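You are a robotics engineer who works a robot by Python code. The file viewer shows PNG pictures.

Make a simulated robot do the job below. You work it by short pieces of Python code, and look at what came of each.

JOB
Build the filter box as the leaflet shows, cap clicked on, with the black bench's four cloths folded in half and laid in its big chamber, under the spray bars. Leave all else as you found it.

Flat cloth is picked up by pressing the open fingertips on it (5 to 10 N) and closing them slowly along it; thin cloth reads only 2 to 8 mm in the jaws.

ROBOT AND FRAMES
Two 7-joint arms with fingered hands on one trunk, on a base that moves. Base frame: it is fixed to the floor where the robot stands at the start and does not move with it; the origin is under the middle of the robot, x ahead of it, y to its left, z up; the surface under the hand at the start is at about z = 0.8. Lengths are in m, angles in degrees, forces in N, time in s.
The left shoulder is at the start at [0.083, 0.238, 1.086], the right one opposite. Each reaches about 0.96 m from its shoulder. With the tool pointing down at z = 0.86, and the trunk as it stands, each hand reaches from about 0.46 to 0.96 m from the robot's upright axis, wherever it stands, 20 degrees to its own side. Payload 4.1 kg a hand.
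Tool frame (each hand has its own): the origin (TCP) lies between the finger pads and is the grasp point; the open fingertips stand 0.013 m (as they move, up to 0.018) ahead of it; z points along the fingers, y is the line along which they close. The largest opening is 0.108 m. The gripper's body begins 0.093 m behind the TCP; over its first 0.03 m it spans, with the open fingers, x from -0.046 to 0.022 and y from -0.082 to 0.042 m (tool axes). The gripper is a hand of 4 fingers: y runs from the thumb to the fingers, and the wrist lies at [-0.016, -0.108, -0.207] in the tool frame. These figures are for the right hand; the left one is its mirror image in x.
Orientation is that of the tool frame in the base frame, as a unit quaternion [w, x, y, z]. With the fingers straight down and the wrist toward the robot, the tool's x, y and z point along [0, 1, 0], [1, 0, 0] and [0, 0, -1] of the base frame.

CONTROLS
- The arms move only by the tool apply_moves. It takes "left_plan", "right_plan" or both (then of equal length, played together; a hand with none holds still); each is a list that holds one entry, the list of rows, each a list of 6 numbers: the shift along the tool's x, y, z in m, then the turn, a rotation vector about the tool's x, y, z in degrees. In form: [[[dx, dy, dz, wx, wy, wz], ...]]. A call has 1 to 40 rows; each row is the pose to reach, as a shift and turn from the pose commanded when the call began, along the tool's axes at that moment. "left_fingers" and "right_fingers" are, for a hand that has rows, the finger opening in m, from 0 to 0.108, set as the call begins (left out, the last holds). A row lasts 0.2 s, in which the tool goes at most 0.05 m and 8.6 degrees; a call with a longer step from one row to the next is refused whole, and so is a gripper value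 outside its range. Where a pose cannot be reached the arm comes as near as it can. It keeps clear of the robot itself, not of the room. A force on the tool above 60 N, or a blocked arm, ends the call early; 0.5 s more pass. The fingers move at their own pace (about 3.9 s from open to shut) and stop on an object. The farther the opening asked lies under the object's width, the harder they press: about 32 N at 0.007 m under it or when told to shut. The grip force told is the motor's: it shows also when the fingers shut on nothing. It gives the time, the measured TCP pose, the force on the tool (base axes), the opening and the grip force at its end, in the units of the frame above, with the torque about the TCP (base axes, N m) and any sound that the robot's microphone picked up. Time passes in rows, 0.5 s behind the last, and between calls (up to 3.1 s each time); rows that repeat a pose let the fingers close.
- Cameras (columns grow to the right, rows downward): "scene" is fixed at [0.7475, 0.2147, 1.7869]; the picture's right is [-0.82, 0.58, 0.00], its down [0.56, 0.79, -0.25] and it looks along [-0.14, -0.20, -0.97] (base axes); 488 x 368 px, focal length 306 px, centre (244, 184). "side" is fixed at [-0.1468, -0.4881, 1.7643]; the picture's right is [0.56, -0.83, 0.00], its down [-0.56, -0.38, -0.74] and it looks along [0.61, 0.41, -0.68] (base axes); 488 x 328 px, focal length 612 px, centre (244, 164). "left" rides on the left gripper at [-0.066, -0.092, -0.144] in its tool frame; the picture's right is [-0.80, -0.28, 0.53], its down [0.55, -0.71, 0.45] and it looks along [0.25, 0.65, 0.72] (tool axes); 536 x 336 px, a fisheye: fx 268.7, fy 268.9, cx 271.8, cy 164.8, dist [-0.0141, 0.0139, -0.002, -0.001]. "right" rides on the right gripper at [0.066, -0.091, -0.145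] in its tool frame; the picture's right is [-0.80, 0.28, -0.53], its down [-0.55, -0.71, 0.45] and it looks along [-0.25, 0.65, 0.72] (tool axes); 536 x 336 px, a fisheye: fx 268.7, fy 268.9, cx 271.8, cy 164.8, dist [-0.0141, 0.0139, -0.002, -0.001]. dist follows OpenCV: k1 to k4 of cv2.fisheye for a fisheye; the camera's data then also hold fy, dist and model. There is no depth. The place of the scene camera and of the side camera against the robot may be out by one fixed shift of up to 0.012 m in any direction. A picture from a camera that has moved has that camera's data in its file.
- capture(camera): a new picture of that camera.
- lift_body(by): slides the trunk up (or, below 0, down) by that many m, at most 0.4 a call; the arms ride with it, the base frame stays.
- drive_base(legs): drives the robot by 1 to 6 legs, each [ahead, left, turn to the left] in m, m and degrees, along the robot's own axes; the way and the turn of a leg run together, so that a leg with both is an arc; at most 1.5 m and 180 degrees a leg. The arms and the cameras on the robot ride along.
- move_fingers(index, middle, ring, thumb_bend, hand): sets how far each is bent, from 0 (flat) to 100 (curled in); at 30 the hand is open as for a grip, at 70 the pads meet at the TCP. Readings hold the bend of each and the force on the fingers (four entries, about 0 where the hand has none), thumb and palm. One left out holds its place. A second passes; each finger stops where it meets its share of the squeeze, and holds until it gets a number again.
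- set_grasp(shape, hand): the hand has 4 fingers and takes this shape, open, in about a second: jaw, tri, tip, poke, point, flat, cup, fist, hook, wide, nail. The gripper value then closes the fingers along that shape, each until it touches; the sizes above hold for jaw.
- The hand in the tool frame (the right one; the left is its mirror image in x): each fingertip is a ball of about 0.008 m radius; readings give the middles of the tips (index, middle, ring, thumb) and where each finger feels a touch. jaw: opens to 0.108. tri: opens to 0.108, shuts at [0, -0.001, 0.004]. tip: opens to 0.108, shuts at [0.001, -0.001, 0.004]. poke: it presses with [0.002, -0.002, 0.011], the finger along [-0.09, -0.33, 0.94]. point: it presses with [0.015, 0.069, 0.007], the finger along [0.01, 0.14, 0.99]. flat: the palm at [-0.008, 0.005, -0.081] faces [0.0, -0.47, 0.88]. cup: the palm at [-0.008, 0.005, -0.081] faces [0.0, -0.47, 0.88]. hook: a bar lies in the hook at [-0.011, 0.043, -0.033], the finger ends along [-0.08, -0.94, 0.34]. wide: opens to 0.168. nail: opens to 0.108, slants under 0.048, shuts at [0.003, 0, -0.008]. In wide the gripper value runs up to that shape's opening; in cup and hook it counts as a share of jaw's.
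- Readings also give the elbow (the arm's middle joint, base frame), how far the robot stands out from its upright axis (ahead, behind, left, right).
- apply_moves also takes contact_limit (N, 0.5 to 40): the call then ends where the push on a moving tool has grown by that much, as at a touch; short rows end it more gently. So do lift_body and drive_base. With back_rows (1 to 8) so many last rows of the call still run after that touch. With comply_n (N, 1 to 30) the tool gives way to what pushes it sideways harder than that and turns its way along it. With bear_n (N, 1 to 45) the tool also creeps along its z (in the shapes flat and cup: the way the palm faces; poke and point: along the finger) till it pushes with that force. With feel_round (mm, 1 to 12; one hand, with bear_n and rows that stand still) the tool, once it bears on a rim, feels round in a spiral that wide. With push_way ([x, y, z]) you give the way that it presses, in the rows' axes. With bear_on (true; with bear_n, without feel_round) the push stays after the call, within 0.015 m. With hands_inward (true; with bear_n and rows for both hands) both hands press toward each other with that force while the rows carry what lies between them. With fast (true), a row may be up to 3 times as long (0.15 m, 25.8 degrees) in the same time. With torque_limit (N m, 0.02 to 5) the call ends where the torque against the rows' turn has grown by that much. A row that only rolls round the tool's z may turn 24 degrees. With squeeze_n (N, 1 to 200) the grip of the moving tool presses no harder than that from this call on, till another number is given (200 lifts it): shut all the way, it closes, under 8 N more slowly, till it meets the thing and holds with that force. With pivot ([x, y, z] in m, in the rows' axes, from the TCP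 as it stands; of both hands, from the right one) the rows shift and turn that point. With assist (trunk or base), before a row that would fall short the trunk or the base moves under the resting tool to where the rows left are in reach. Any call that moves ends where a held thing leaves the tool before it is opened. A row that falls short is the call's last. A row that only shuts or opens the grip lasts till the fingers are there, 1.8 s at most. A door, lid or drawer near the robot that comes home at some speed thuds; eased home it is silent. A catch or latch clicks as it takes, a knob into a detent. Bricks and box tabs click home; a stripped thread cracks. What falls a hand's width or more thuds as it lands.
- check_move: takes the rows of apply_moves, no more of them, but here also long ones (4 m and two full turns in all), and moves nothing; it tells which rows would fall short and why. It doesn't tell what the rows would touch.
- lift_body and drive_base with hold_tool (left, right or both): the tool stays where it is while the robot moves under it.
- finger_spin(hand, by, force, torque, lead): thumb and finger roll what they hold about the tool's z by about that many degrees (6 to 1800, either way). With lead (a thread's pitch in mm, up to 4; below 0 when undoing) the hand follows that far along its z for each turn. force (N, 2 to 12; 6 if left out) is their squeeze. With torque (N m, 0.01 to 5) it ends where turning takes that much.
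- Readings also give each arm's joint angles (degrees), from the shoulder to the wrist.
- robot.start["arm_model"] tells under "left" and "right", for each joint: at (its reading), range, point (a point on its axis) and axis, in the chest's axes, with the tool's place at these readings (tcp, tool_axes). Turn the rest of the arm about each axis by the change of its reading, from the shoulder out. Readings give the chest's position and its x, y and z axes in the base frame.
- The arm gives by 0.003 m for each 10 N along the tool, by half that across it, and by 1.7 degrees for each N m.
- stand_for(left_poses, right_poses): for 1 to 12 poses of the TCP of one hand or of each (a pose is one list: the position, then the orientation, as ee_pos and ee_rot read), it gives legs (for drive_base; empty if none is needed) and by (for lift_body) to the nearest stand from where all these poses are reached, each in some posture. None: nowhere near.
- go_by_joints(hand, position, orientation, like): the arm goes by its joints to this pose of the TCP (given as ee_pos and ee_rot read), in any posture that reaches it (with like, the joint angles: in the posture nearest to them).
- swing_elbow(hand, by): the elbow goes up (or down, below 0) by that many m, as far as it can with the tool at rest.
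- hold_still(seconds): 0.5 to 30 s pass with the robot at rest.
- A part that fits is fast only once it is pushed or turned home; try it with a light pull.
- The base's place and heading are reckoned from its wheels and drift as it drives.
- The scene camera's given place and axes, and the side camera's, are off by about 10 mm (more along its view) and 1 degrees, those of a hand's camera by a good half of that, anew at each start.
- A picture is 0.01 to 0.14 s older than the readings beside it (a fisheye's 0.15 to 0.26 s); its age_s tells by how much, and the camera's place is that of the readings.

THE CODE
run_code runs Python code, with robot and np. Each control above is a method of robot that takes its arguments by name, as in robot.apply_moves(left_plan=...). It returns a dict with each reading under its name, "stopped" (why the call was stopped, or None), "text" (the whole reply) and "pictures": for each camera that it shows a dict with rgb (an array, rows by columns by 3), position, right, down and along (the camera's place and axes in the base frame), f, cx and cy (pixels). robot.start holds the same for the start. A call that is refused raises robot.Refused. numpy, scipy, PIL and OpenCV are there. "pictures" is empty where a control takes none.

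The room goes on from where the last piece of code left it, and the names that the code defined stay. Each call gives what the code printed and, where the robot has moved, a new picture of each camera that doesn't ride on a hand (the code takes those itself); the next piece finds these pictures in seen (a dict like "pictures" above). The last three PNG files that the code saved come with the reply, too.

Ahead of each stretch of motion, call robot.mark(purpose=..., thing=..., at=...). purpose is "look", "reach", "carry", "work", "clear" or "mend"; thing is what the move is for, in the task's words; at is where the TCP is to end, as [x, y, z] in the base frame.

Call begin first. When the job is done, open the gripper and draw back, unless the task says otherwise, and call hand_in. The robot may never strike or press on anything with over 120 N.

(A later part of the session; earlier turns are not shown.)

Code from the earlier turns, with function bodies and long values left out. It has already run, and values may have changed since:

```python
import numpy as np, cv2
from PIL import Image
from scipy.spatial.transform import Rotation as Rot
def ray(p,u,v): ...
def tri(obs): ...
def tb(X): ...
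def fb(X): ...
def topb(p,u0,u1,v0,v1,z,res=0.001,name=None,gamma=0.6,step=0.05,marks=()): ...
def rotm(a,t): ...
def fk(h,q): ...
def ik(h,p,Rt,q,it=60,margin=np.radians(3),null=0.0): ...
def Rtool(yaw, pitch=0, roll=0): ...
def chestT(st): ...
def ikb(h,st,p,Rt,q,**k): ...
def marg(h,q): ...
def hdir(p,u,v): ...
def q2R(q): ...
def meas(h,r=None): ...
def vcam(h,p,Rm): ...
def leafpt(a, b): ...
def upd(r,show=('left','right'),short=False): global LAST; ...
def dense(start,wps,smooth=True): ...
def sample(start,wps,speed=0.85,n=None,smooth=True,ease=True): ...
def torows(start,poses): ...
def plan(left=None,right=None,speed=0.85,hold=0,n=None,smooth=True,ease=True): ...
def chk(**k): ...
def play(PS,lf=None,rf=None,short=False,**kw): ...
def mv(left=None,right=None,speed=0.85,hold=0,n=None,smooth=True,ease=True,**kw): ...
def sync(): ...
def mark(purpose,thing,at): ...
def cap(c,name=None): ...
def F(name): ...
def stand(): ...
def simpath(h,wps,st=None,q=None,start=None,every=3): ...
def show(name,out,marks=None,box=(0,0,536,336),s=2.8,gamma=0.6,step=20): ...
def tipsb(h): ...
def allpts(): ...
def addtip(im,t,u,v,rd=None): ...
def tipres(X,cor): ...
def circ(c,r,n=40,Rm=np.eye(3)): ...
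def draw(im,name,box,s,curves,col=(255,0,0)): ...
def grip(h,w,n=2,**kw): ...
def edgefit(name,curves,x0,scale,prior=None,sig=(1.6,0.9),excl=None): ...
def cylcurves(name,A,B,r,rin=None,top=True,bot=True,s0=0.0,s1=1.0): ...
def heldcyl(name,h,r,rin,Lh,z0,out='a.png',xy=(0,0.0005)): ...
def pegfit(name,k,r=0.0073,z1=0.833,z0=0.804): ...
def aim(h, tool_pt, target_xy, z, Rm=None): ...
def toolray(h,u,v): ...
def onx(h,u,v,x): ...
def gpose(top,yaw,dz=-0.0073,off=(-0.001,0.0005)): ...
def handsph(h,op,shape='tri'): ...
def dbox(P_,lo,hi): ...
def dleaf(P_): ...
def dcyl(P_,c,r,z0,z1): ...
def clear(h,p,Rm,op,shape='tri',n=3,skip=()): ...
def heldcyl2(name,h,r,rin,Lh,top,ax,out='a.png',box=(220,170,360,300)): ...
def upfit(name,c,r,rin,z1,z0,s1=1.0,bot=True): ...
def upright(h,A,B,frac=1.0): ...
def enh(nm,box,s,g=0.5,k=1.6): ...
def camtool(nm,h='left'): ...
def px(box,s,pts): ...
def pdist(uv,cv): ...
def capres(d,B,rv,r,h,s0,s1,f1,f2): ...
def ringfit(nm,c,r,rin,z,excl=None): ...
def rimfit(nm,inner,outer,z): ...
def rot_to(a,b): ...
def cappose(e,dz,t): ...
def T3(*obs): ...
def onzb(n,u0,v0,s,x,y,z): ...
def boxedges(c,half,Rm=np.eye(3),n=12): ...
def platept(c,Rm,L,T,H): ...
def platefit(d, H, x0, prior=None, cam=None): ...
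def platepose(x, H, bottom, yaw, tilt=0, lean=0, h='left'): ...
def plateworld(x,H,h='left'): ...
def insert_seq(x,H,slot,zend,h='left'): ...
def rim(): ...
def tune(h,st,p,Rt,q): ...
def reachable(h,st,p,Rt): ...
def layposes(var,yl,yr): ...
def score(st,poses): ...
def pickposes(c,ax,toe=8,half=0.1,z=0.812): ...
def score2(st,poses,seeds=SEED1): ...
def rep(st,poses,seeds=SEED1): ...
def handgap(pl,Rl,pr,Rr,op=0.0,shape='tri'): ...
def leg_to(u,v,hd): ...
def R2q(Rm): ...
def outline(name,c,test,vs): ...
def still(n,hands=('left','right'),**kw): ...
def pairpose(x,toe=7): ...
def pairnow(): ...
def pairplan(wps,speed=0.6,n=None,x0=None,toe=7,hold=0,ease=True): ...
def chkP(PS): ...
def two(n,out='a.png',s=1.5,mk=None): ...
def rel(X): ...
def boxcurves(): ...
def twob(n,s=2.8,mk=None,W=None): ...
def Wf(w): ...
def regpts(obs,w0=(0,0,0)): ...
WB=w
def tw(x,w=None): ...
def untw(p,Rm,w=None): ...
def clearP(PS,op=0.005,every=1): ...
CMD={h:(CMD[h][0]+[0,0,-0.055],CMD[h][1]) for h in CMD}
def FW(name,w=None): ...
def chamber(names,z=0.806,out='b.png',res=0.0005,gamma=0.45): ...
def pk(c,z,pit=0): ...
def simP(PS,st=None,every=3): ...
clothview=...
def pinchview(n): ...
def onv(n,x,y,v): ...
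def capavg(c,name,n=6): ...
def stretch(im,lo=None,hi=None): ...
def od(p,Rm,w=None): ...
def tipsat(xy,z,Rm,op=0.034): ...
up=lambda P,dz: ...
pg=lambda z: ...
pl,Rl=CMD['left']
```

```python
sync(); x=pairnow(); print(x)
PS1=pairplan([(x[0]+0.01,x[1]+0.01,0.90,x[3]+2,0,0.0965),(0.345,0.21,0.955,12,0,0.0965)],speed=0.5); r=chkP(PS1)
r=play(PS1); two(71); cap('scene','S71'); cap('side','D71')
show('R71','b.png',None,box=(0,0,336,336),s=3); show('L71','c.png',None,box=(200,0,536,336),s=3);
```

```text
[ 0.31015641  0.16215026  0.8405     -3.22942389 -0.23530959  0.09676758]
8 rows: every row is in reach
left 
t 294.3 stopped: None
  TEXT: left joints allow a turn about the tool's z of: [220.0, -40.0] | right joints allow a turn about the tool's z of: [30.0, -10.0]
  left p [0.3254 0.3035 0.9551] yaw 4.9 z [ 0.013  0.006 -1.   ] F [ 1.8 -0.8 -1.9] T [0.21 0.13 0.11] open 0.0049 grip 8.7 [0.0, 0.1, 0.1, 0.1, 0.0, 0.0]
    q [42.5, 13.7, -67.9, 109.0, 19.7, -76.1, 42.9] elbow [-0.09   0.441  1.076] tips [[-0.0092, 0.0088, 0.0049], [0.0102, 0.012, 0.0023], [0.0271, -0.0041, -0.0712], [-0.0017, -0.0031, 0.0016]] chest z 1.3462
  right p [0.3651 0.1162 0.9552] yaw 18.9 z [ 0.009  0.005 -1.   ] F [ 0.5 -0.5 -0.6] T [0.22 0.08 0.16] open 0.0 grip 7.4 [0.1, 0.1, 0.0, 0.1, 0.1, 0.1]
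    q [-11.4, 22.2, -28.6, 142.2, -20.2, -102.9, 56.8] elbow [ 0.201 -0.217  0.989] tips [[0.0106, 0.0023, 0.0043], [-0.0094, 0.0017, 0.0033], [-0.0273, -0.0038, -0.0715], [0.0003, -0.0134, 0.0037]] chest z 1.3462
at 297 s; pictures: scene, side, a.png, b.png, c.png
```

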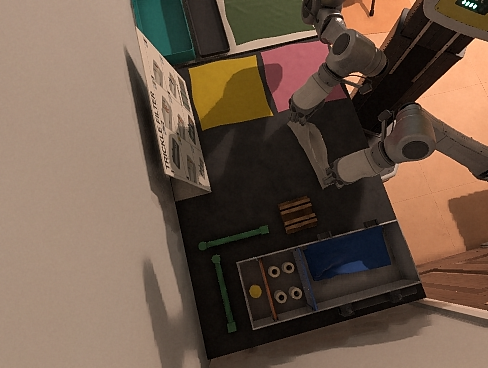

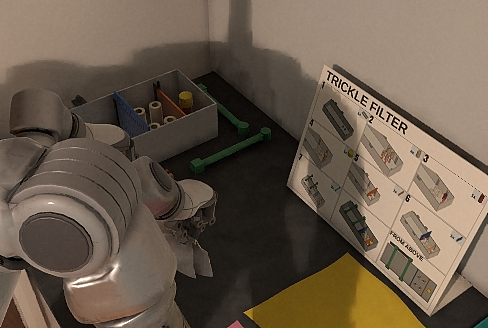

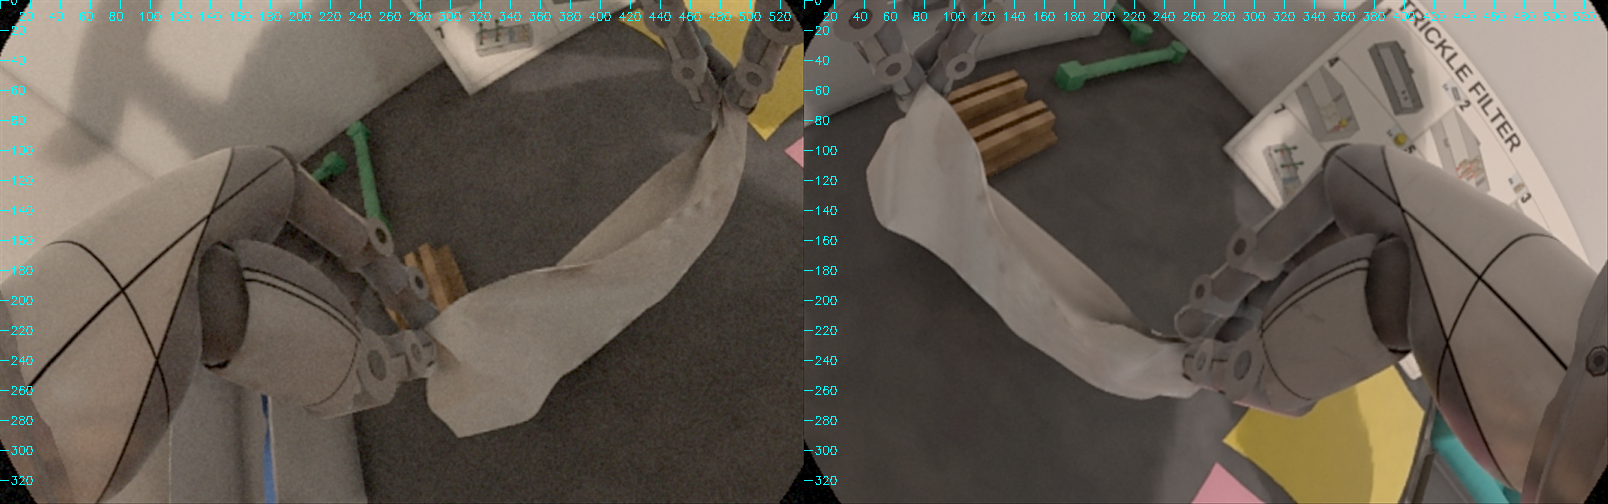

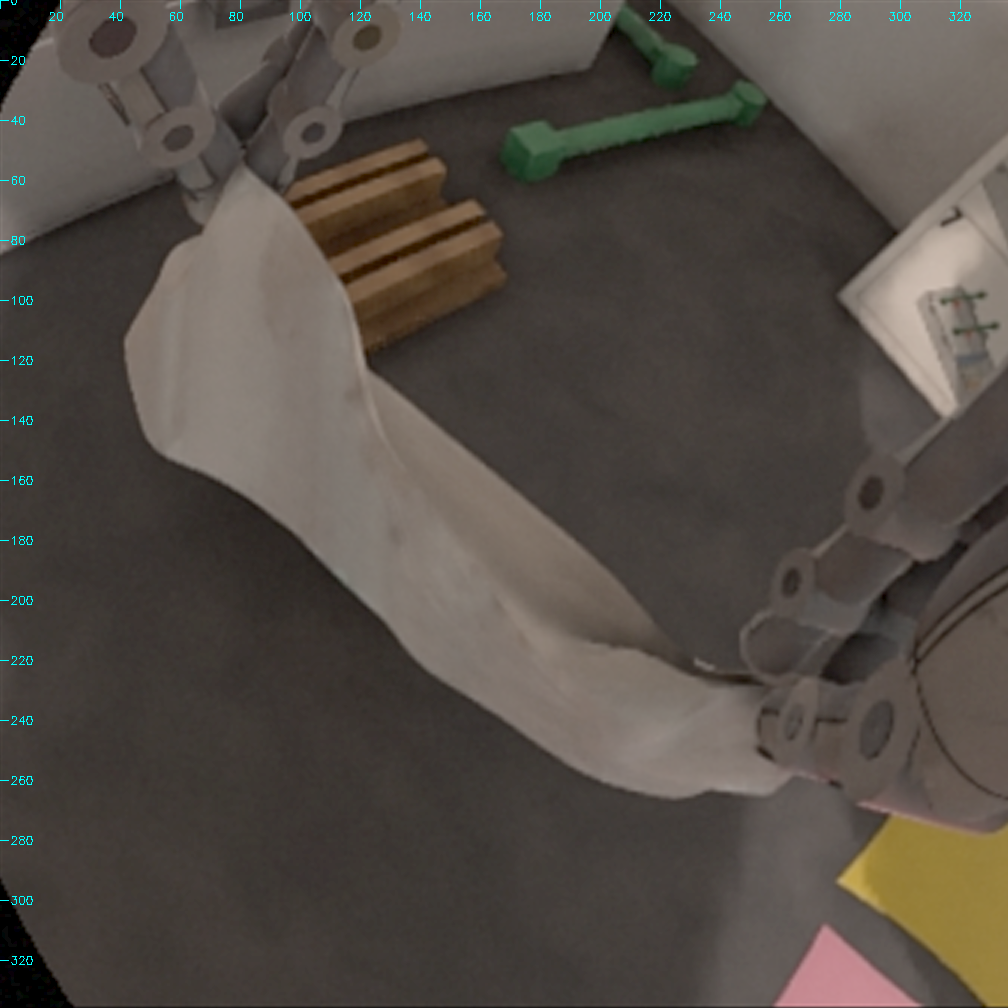

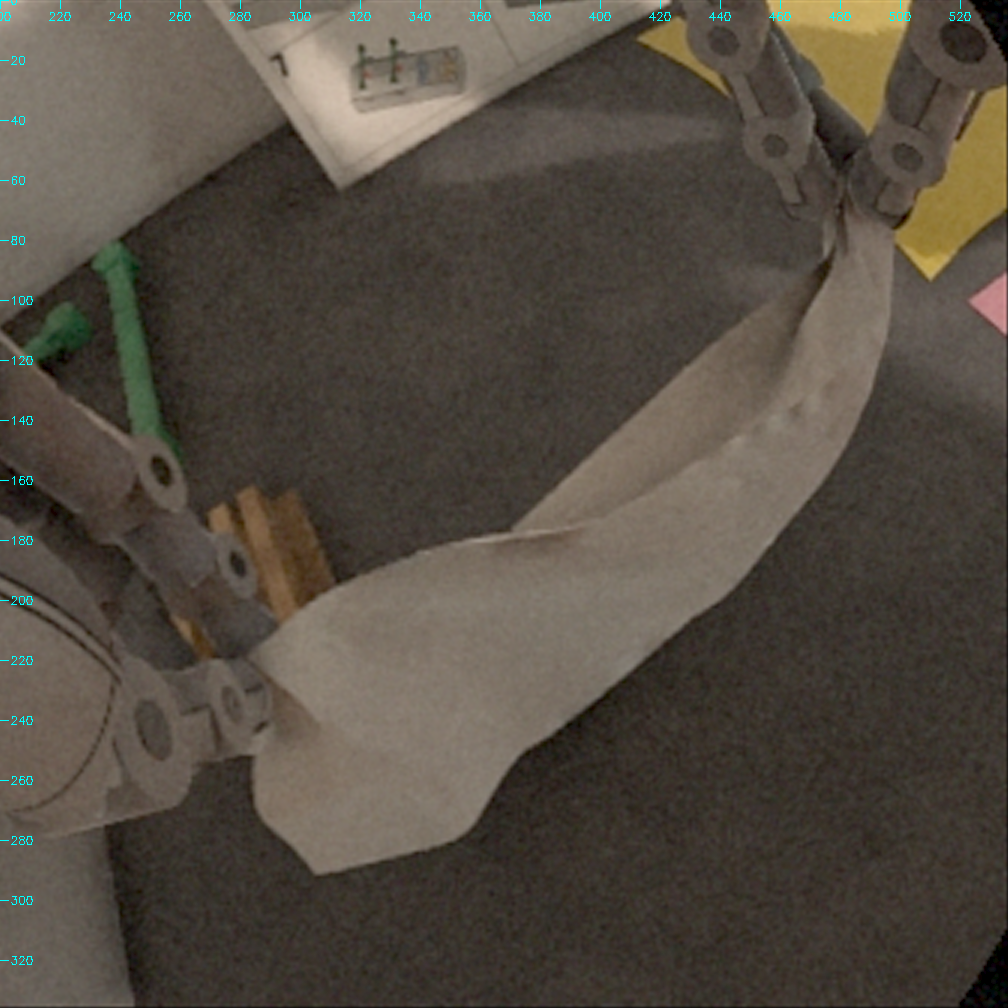

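```python
x=pairnow(); Rz=Rot.from_euler('z',x[3],degrees=True).as_matrix()
for a_,b_ in (((305,291.5),(42,115)),((305,291.5),(55,152)),((356,278),(55,152)),((285,265),(58,83)),((283,218),(80,56))):
    X,e=T3(('L71',0,0,1,*a_),('R71',0,0,1,*b_)); print(a_,b_,rel(X),e)
xt=np.array(x); xt[:3]=untw(x[:3],np.eye(3))[0]
mk={}
for nm,(a,b,c) in {'R10':(0,-0.125,-0.10),'R0':(0,-0.0965,0),'L0':(0,0.0965,0),'L10':(0,0.125,-0.10),'M10':(0,0,-0.1)}.items(): mk[nm]=xt[:3]+Rz@[a,b,c]
capavg('scene','S71'); capavg('side','D71')
a=show('D71',None,mk,box=(130,170,240,300),s=6,gamma=0.6); b=show('S71',None,mk,box=(260,90,370,220),s=6,gamma=0.6)
Image.fromarray(np.hstack([a,b])).save('a.png')
```

```text
(305, 291.5) (42, 115) [-0.0135  0.1366 -0.1091] 1.2
(305, 291.5) (55, 152) [ 0.0444  0.2191 -0.3371] 7.6
(356, 278) (55, 152) [-0.0338  0.0831 -0.096 ] 1.0
(285, 265) (58, 83) [ 0.0037  0.1242 -0.0635] 0.5
(283, 218) (80, 56) [ 0.0012  0.0846 -0.0001] 1.6
at 306 s; pictures: a.png
```

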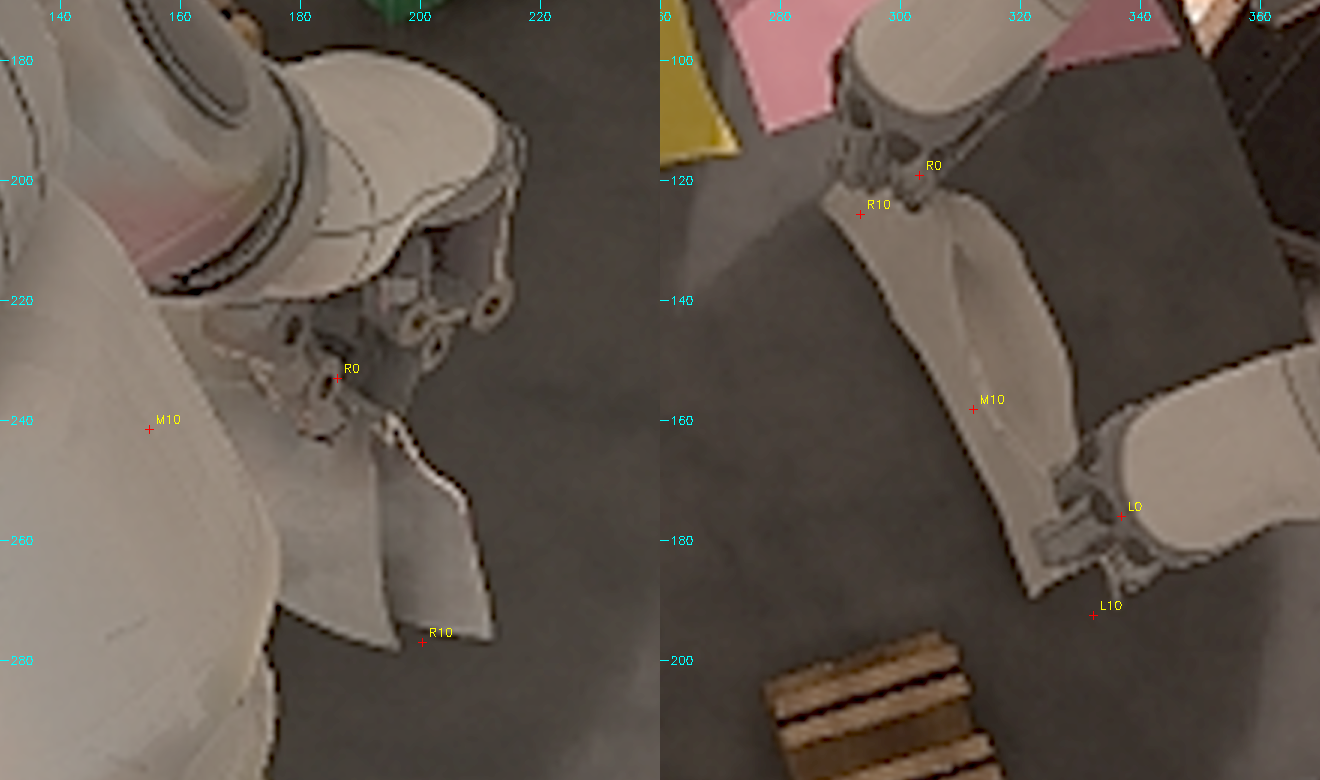

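```python
def intool(h,X): p,Rm=meas(h); return (Rm.T@(np.asarray(X)-p)).round(4)
X,e=T3(('L71',0,0,1,253,156),('R71',0,0,1,122,12)); print('left index PIP',intool('left',X),e)
X,e=T3(('L71',0,0,1,279,188),('R71',0,0,1,104.5,44)); print('left index DIP',intool('left',X),e)
X,e=T3(('L71',0,0,1,438,13),('R71',0,0,1,290,164)); print('right index PIP',intool('right',X),e)
p=F('D71'); pr,Rr=untw(*meas('right'))
for xy in ((211.5,221),(215.5,220),(202.5,227.5),(199.5,223.5),(178.5,225),(185,234)):
    d=Rr.T@tb(ray(p,*xy)); o=Rr.T@(tb(p['position'])-pr); print(xy,[(o+d*(xx-o[0])/d[0]).round(4) for xx in (-0.018,-0.036)])
```

```text
left index PIP [-0.0214  0.026  -0.0373] 1.1
left index DIP [-0.019   0.0177 -0.0099] 0.6
right index PIP [ 0.0149  0.0195 -0.0343] 2.0
(211.5, 221) [array([-0.018 ,  0.0485,  0.0033]), array([-0.036 ,  0.0268, -0.0284])]
(215.5, 220) [array([-0.018 ,  0.06  ,  0.0111]), array([-0.036 ,  0.0378, -0.0209])]
(202.5, 227.5) [array([-0.018 ,  0.0229, -0.0034]), array([-0.036 ,  0.0022, -0.0348])]
(199.5, 223.5) [array([-0.018 ,  0.0158, -0.0205]), array([-0.036 , -0.0046, -0.0513])]
(178.5, 225) [array([-0.018 , -0.0358, -0.065 ]), array([-0.036 , -0.0543, -0.0941])]
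(185, 234) [array([-0.018 , -0.0228, -0.03  ]), array([-0.036 , -0.0418, -0.0604])]
at 306 s; pictures: none, as the robot has not moved
```

```python
H=0.0955
lay=[(0.345,0.31,0.975,45,0,H),(0.322,0.415,0.978,86,0,H),(0.320,0.445,0.965,90,0,H),(0.320,0.482,0.945,90,-1,H),(0.32,0.52,0.907,90,-2,H),(0.32,0.542,0.858,90,-2,H),(0.32,0.56,0.836,90,-1,H),(0.32,0.583,0.83,90,0,H)]
PS1=pairplan([tw(k) for k in lay],speed=0.5); r=chkP(PS1); clearP(PS1)
def endsP(PS):
    for i in range(len(PS['left'])):
        a,b=untw(*PS['left'][i])[0],untw(*PS['right'][i])[0]; d=(a-b)/np.linalg.norm(a-b)
        print(i,(a+0.04*d).round(3),(b-0.035*d).round(3))
endsP(PS1)
```

```text
29 rows: every row is in reach
left 
21 [0.225 0.492 0.937] [(0.0158, 'cradles', 'thumb'), (0.0164, 'cradles', 'thumb')]
22 [0.225 0.51  0.92 ] [(0.0194, 'cradles', 'thumb'), (0.02, 'cradles', 'thumb')]
24 [0.224 0.533 0.877] [(0.0195, 'boxN', 'ring'), (0.0185, 'blueIn', 'ring')]
25 [0.224 0.544 0.855] [(0.0131, 'boxN', 'ring'), (0.0171, 'blueIn', 'ring')]
26 [0.224 0.559 0.836] [(0.0131, 'boxN', 'ring'), (0.0155, 'blueIn', 'palm')]
27 [0.224 0.576 0.831] [(0.0068, 'boxL', 'middle'), (0.0068, 'boxL', 'middle')]
28 [0.224 0.583 0.83 ] [(-0.0004, 'boxL', 'middle'), (-0.0004, 'boxL', 'middle')]
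0 [0.306 0.354 0.956] [0.371 0.094 0.956]
1 [0.299 0.362 0.959] [0.38  0.106 0.959]
2 [0.292 0.371 0.963] [0.391 0.122 0.963]
3 [0.284 0.379 0.966] [0.401 0.139 0.966]
4 [0.276 0.386 0.969] [0.41  0.156 0.969]
5 [0.268 0.393 0.971] [0.419 0.173 0.971]
6 [0.26  0.399 0.973] [0.427 0.191 0.973]
7 [0.253 0.404 0.975] [0.434 0.209 0.975]
8 [0.245 0.408 0.975] [0.441 0.227 0.975]
9 [0.238 0.41  0.976] [0.446 0.245 0.976]
10 [0.23  0.411 0.976] [0.45  0.262 0.976]
11 [0.222 0.412 0.977] [0.453 0.279 0.977]
12 [0.215 0.412 0.977] [0.455 0.296 0.977]
13 [0.208 0.411 0.977] [0.456 0.314 0.977]
14 [0.202 0.412 0.978] [0.456 0.332 0.978]
15 [0.196 0.413 0.978] [0.455 0.352 0.978]
16 [0.191 0.416 0.978] [0.454 0.375 0.978]
17 [0.187 0.423 0.978] [0.452 0.401 0.978]
18 [0.185 0.433 0.973] [0.451 0.427 0.973]
19 [0.184 0.45  0.963] [0.45  0.45  0.963]
20 [0.184 0.472 0.951] [0.45  0.472 0.951]
21 [0.185 0.492 0.937] [0.45  0.492 0.937]
22 [0.185 0.51  0.92 ] [0.45 0.51 0.92]
23 [0.185 0.524 0.9  ] [0.45  0.524 0.9  ]
24 [0.184 0.533 0.877] [0.45  0.533 0.877]
25 [0.184 0.544 0.855] [0.45  0.544 0.855]
26 [0.184 0.559 0.836] [0.45  0.559 0.836]
27 [0.184 0.576 0.831] [0.45  0.576 0.831]
28 [0.184 0.583 0.83 ] [0.45  0.583 0.83 ]
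at 310 s; pictures: scene, side
```

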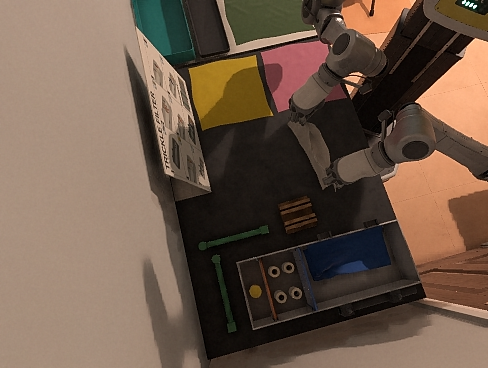

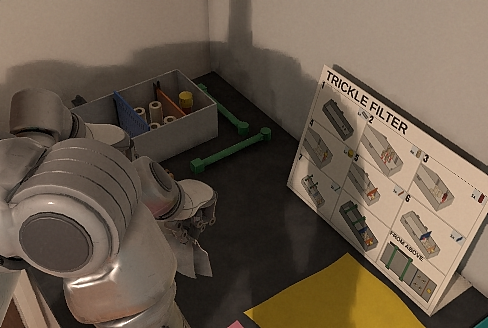

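```python
r=play(PS1); two(72); chamber(['L72','R72'])
```

```text
t 321.1 stopped: None
  TEXT: left joints allow a turn about the tool's z of: [160.0, -50.0] | right joints allow a turn about the tool's z of: [20.0, -10.0]
  left p [0.2347 0.5773 0.8305] yaw 82.5 z [ 0.003  0.012 -1.   ] F [0.3 0.6 0.4] T [ 0.05 -0.    0.02] open 0.0046 grip 9.2 [0.0, 0.1, 0.0, 0.0, 0.0, 0.0]
    q [29.0, 8.9, -44.4, 77.3, -10.8, -83.9, 81.1] elbow [-0.125  0.381  1.023] tips [[-0.0092, 0.0088, 0.0049], [0.0102, 0.012, 0.0023], [0.0271, -0.0041, -0.0712], [-0.0022, -0.0028, 0.0016]] chest z 1.3462
  right p [0.4255 0.5758 0.8299] yaw 96.6 z [ 0.     0.008 -1.   ] F [-0.1 -0.9  0.7] T [0.25 0.08 0.01] open 0.0 grip 7.5 [0.0, 0.0, 0.0, 0.0, 0.1, 0.1]
    q [49.4, 10.3, -39.1, 47.7, 49.8, -46.2, -17.8] elbow [0.332 0.153 1.117] tips [[0.01, 0.0021, 0.0046], [-0.0097, 0.0011, 0.0042], [-0.0273, -0.0038, -0.0715], [0.0003, -0.0134, 0.0037]] chest z 1.3462
at 321 s; pictures: scene, side, a.png, b.png
```

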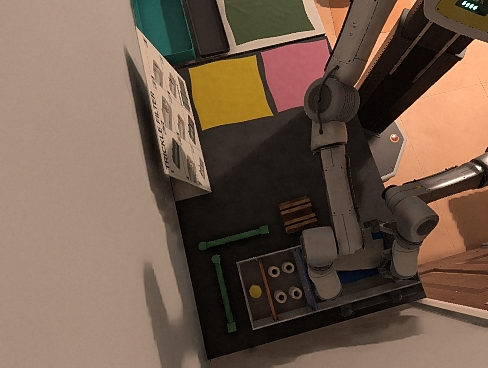

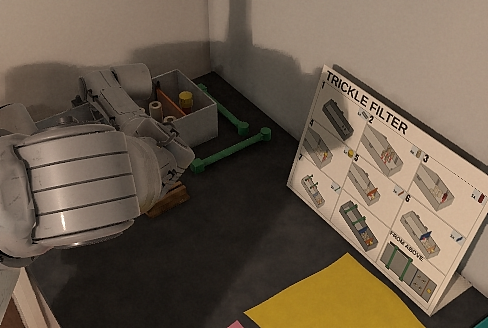

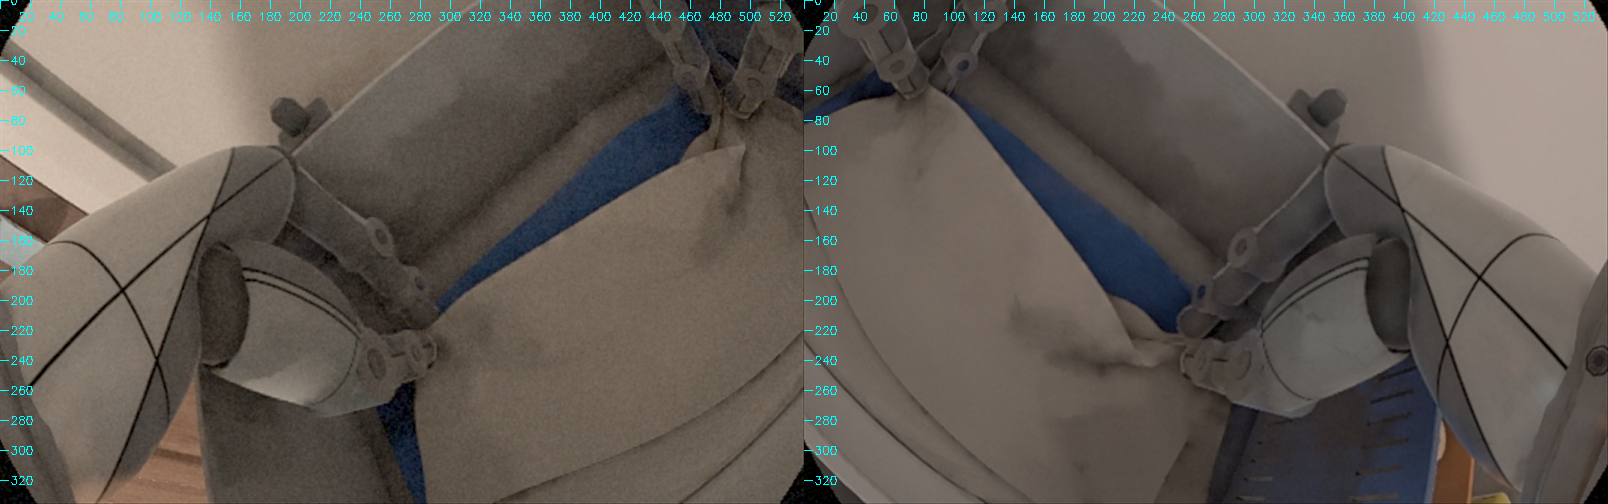

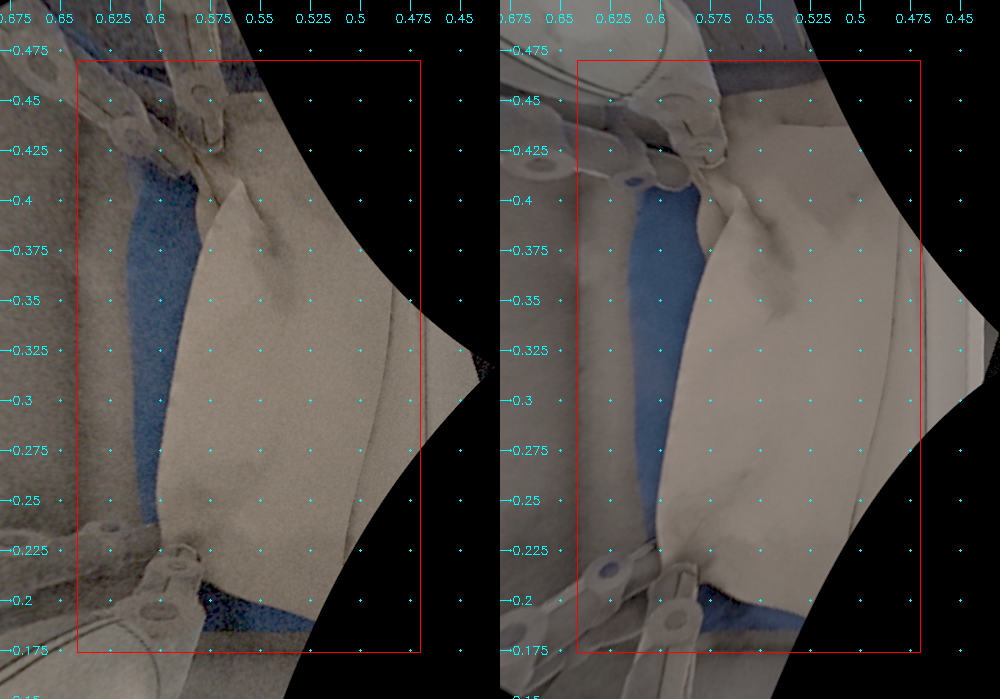

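```python
mark('clear','gray cloth',Wf(WB)([0.225,0.55,0.96]))
PS1=pairplan([tw((0.32,0.581,0.865,90,0,H)),tw((0.32,0.574,0.92,90,0,H)),tw((0.32,0.56,0.96,90,0,H))],speed=0.5)
PS1={h:[CMD[h]]+PS1[h] for h in PS1}
r=play(PS1,lf=0.024,rf=0.022,short=True)
capavg('left','L73',3); capavg('right','R73',3); cap('scene','S73'); chamber(['L73','R73','S73'],z=0.81)
a=show('L73',None,box=(236,0,536,336),s=2.6,gamma=0.7); b=show('R73',None,box=(0,0,300,336),s=2.6,gamma=0.7); Image.fromarray(np.hstack([a,b])).save('a.png')
```

```text
t 324.0 stopped: None
  TEXT: left joints allow a turn about the tool's z of: [260.0, -40.0] | right joints allow a turn about the tool's z of: [20.0, -50.0]
  left p [0.2346 0.553  0.9611] yaw 82.5 z [ 0.003  0.012 -1.   ] F [ 0.9 -0.4 -1.8] T [0.24 0.05 0.09] open 0.0247 grip 0.1 [0.0, 0.1, 0.0, 0.0, 0.0, 0.0]
  right p [0.4251 0.5519 0.9604] yaw 96.6 z [ 0.002  0.009 -1.   ] F [-0.8  0.5 -1.3] T [ 0.06 -0.08 -0.05] open 0.0217 grip 0.2 [0.0, 0.0, 0.0, 0.0, 0.0, 0.1]
at 324 s; pictures: scene, side, b.png, a.png
```

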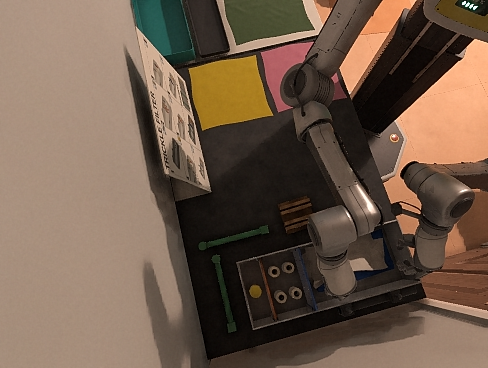

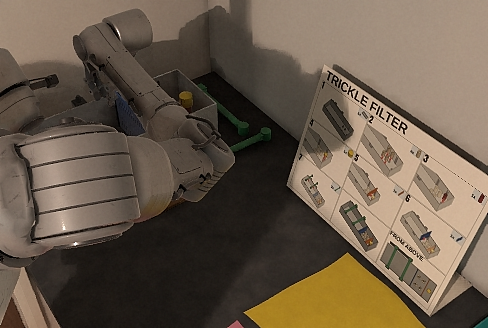

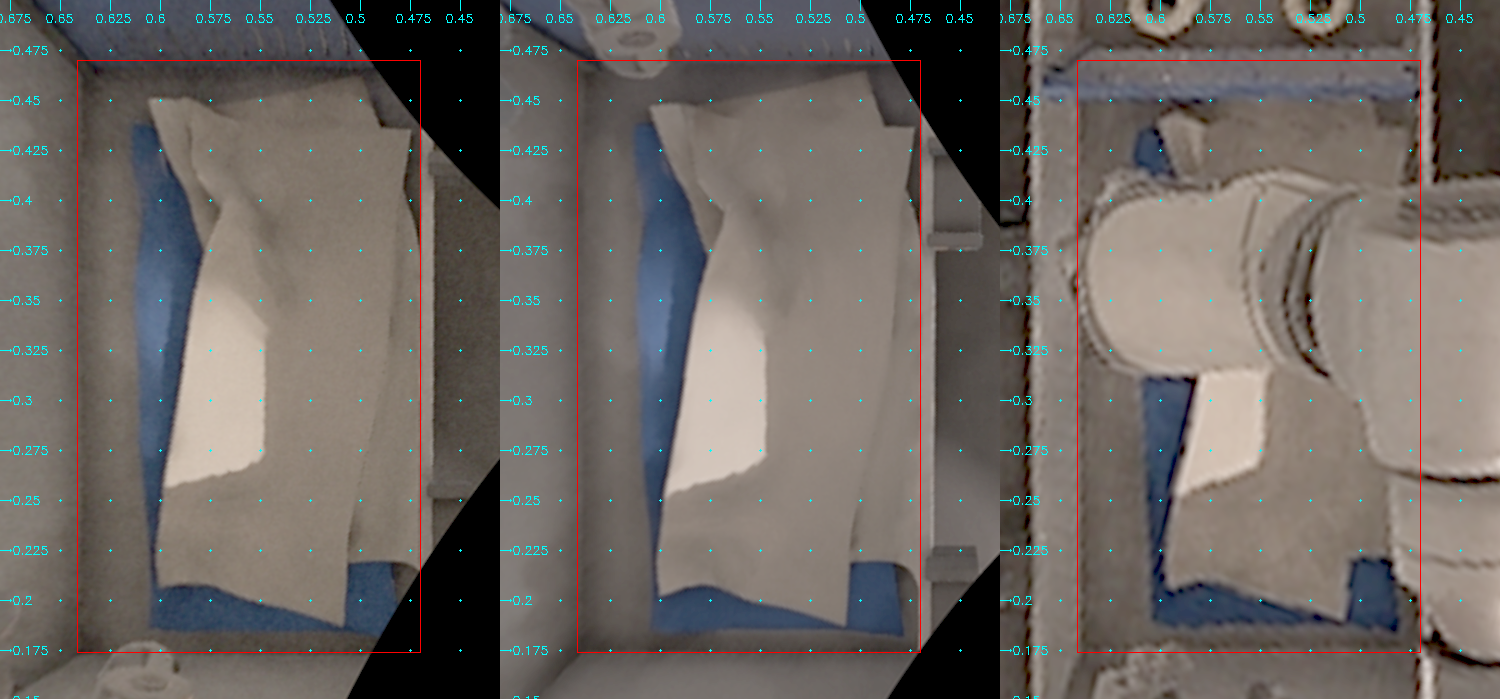

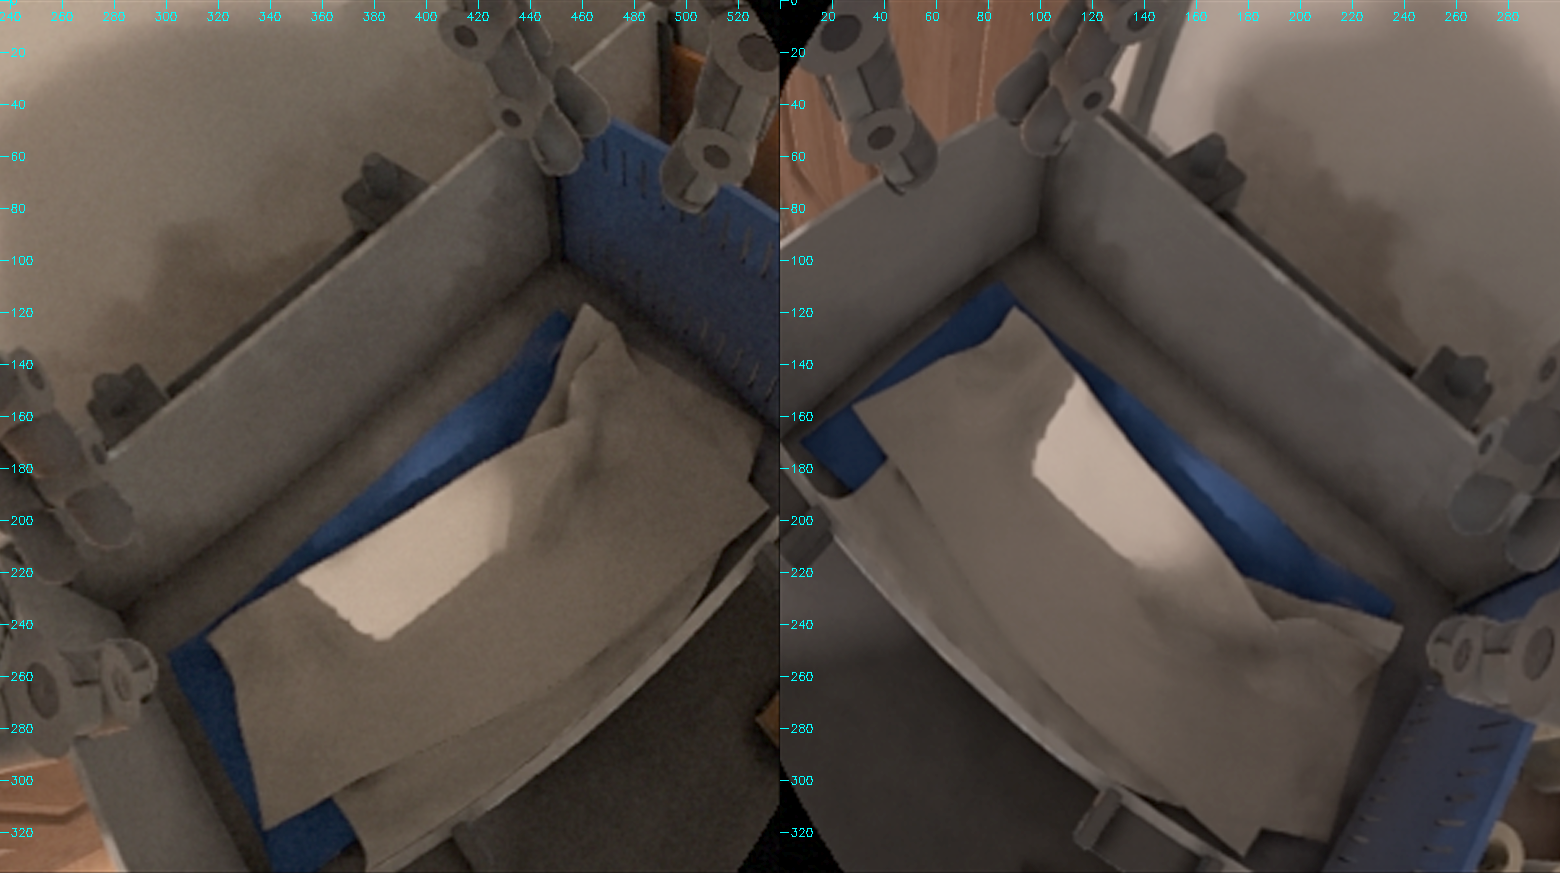

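```python
def T3w(*obs):
    X,e=tri([(FW(n),u0+x/s,v0+y/s) for n,u0,v0,s,x,y in obs]); return tb(X).round(4),round(float(np.abs(e).max()),1)
def st(a,b,n=73,s=2.6): return T3w(('L%d'%n,236,0,s,*a),('R%d'%n,0,0,s,b[0]-780,b[1]))
print('top near corner',st((265,830),(853,405)))
print('top far corner',st((768,512),(1247,853)))
print('bottom far corner',st((762,428),(1332,843)))
print('fold near',st((208,637),(1016,307)))
print('fold far',st((587,304),(1401,626)))
print('blue fold near',st((168,653),(1003,281)))
print('blue fold far',st((560,310),(1394,612)))
print('junction',st((331,797),(887,456)))
print('floor corner',st((120,612),(1040,237)), st((560,255),(1460,603)))
p=FW('R73')
for xy in ((820,497),(835,533)):
    d=tb(ray(p,(xy[0]-780)/2.6,xy[1]/2.6)); o=tb(p['position']); print(o.round(3),(o+d*(0.4712-o[1])/d[1]).round(4))
a=show('R73',None,box=(0,140,120,260),s=7,gamma=0.7); b=show('L73',None,box=(290,216,410,336),s=7,gamma=0.7); Image.fromarray(stretch(np.hstack([a,b]))).save('a.png')
```

```text
top near corner (array([0.1876, 0.5085, 0.81  ]), 0.0)
top far corner (array([0.4413, 0.4751, 0.7944]), 0.7)
bottom far corner (array([0.476 , 0.5018, 0.7854]), 0.4)
fold near (array([0.2111, 0.5939, 0.8238]), 0.1)
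fold far (array([0.4416, 0.597 , 0.8255]), 0.1)
blue fold near (array([0.187 , 0.6054, 0.81  ]), 0.1)
blue fold far (array([0.4418, 0.6139, 0.8032]), 1.0)
junction (array([0.2189, 0.5053, 0.8115]), 0.2)
floor corner (array([0.1708, 0.6458, 0.7989]), 0.1) (array([0.4697, 0.6389, 0.8031]), 0.2)
[0.361 0.46  1.102] [0.197  0.4712 0.7865]
[0.361 0.46  1.102] [0.0696 0.4712 0.4719]
at 324 s; pictures: a.png
```

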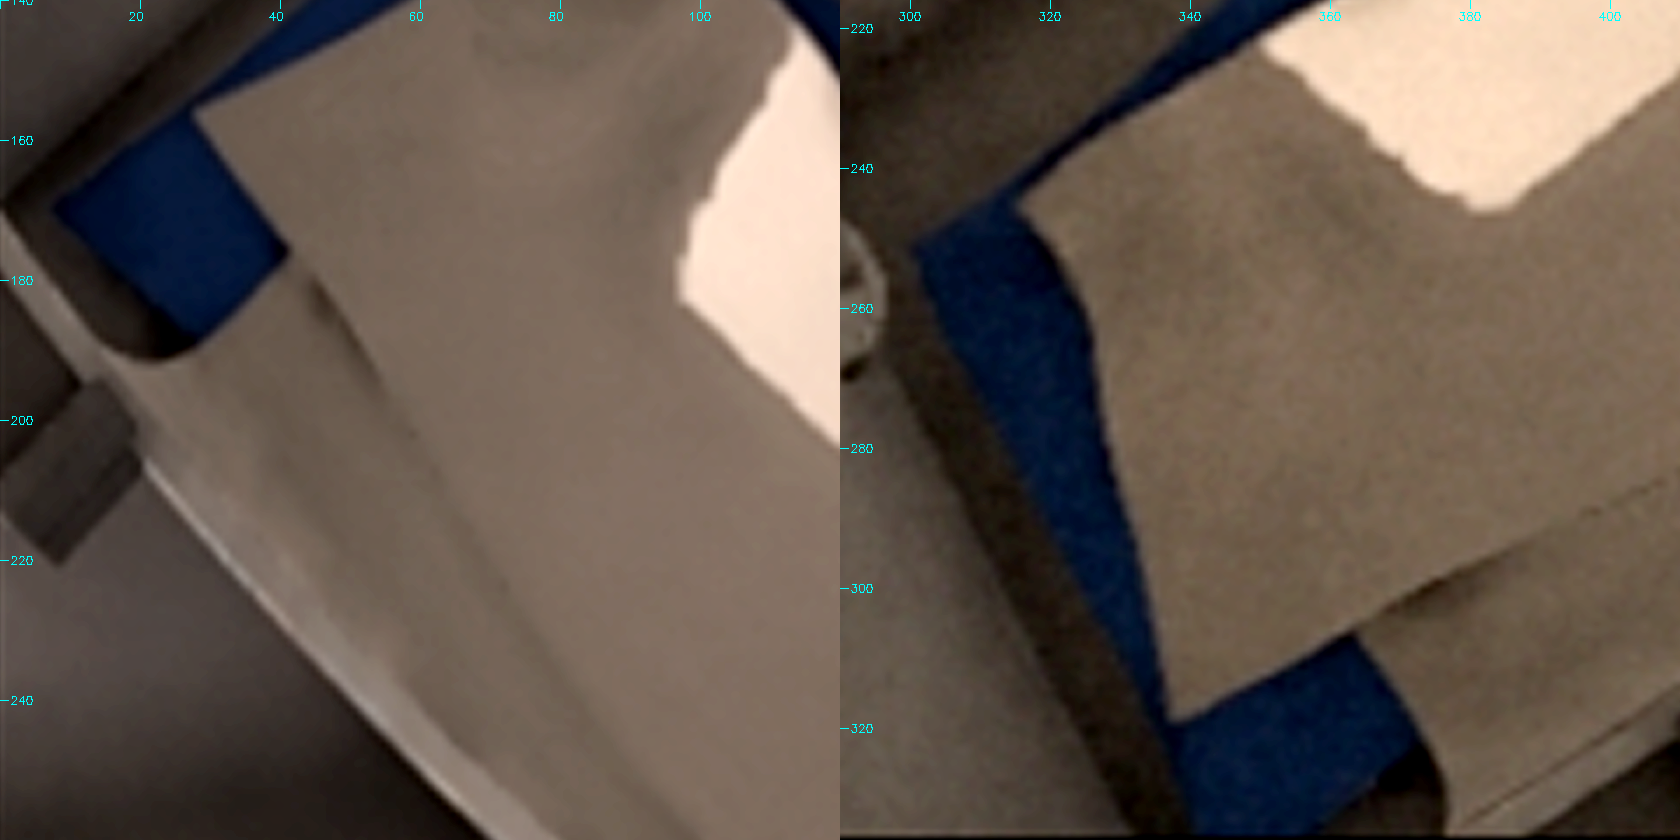

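```python
Rs=Rtool(85,-30)
def ftip(u,v,z): return tipsat((u,v),z,Rs,op=0.0)
S0_=ftip(0.236,0.541,0.8175)
wl=[od((0.228,0.55,0.91),Rtool(84,-14)),up(S0_,0.035),S0_]
PS=plan(left=wl,speed=0.55); r=chkP(PS)
for p_,R_ in PS['left']+[ftip(0.25,0.503,0.8175)]: print(untw(p_,R_)[0].round(3),clear('left',*untw(p_,R_),0.002,n=2,skip=('bench',)),handgap(p_,R_,*CMD['right']))
```

```text
10 rows: every row is in reach
left 
[0.225 0.559 0.952] [(0.0552, 'boxN', 'middle'), (0.0676, 'manif', 'middle')] (np.float64(0.0337), 'cam', 'cam')
[0.226 0.556 0.937] [(0.0453, 'boxN', 'middle'), (0.0547, 'manif', 'middle')] (np.float64(0.033), 'cam', 'cam')
[0.227 0.553 0.922] [(0.0391, 'boxN', 'middle'), (0.0414, 'manif', 'middle')] (np.float64(0.0342), 'cam', 'cam')
[0.228 0.55  0.908] [(0.0327, 'manif', 'middle'), (0.0374, 'boxN', 'middle')] (np.float64(0.0376), 'cam', 'cam')
[0.23  0.545 0.896] [(0.0315, 'boxL', 'middle'), (0.0321, 'manif', 'middle')] (np.float64(0.0416), 'cam', 'cam')
[0.233 0.541 0.884] [(0.0272, 'boxN', 'ring'), (0.0315, 'boxL', 'middle')] (np.float64(0.0467), 'cam', 'cam')
[0.235 0.537 0.871] [(0.0249, 'boxN', 'ring'), (0.0305, 'boxL', 'middle')] (np.float64(0.0558), 'cam', 'cam')
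[0.236 0.536 0.852] [(0.0235, 'boxL', 'middle'), (0.0236, 'manif', 'palm')] (np.float64(0.071), 'cam', 'cam')
[0.236 0.536 0.834] [(0.0187, 'boxN', 'palm'), (0.0192, 'boxL', 'palm')] (np.float64(0.0771), 'cam', 'thumb')
[0.236 0.536 0.825] [(0.017, 'boxN', 'palm'), (0.0179, 'boxL', 'palm')] (np.float64(0.0795), 'cam', 'thumb')
[0.25  0.498 0.825] [(0.0056, 'boxR', 'thumb'), (0.0108, 'cradles', 'thumb')] (np.float64(0.0576), 'wrist', 'cam')
at 324 s; pictures: scene, side
```

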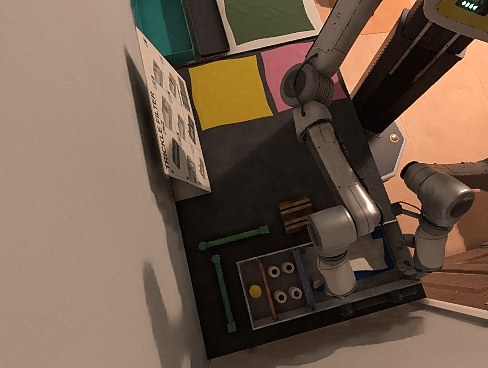

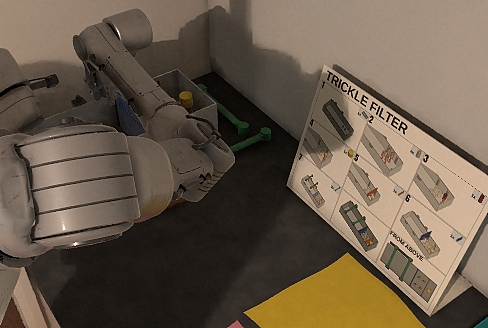

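```python
mark('mend','gray cloth',ftip(0.25,0.503,0.8175)[0])
r=play(PS,lf=0.004)
capavg('right','R74',2); cap('left','L74')
r=mv(left=[ftip(0.242,0.527,0.8175)],n=4)
capavg('right','R75',2); cap('left','L75')
chamber(['R73','R74','R75'],z=0.81)
a=show('R74',None,box=(0,80,200,280),s=4,gamma=0.7); b=show('R75',None,box=(0,80,200,280),s=4,gamma=0.7); Image.fromarray(stretch(np.hstack([a,b]))).save('a.png')
```

```text
t 326.4 stopped: None
  TEXT: left joints allow a turn about the tool's z of: [110.0, -50.0]
  left p [0.246  0.5299 0.8256] yaw 84.4 z [-0.047 -0.497 -0.866] F [ 0.7 -1.3  1.4] T [0.3  0.12 0.2 ] open 0.0038 grip 0.1 [0.0, 0.1, 0.0, 0.0, 0.0, 0.0]
    q [39.1, 12.6, -44.8, 73.8, 29.2, -90.8, 80.7] elbow [-0.098  0.434  1.067] tips [[-0.0085, 0.0102, 0.0039], [0.0083, 0.0098, 0.0044], [0.0266, -0.0077, -0.0595], [-0.0007, -0.0105, 0.0039]] chest z 1.3459
t 327.5 stopped: None
  TEXT: left joints allow a turn about the tool's z of: [110.0, -50.0]
  left p [0.2516 0.5158 0.8262] yaw 84.4 z [-0.047 -0.496 -0.867] F [-0.2 -0.6 -1.2] T [0.26 0.   0.07] open 0.0038 grip 0.1 [0.1, 0.0, 0.0, 0.0, 0.0, 0.0]
    q [38.7, 11.6, -45.3, 74.7, 28.3, -91.7, 82.0] elbow [-0.094  0.428  1.064] tips [[-0.0085, 0.0102, 0.0039], [0.0083, 0.0098, 0.0044], [0.0266, -0.0077, -0.0595], [-0.0007, -0.0105, 0.0039]] chest z 1.3459
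at 328 s; pictures: scene, side, b.png, a.png
```

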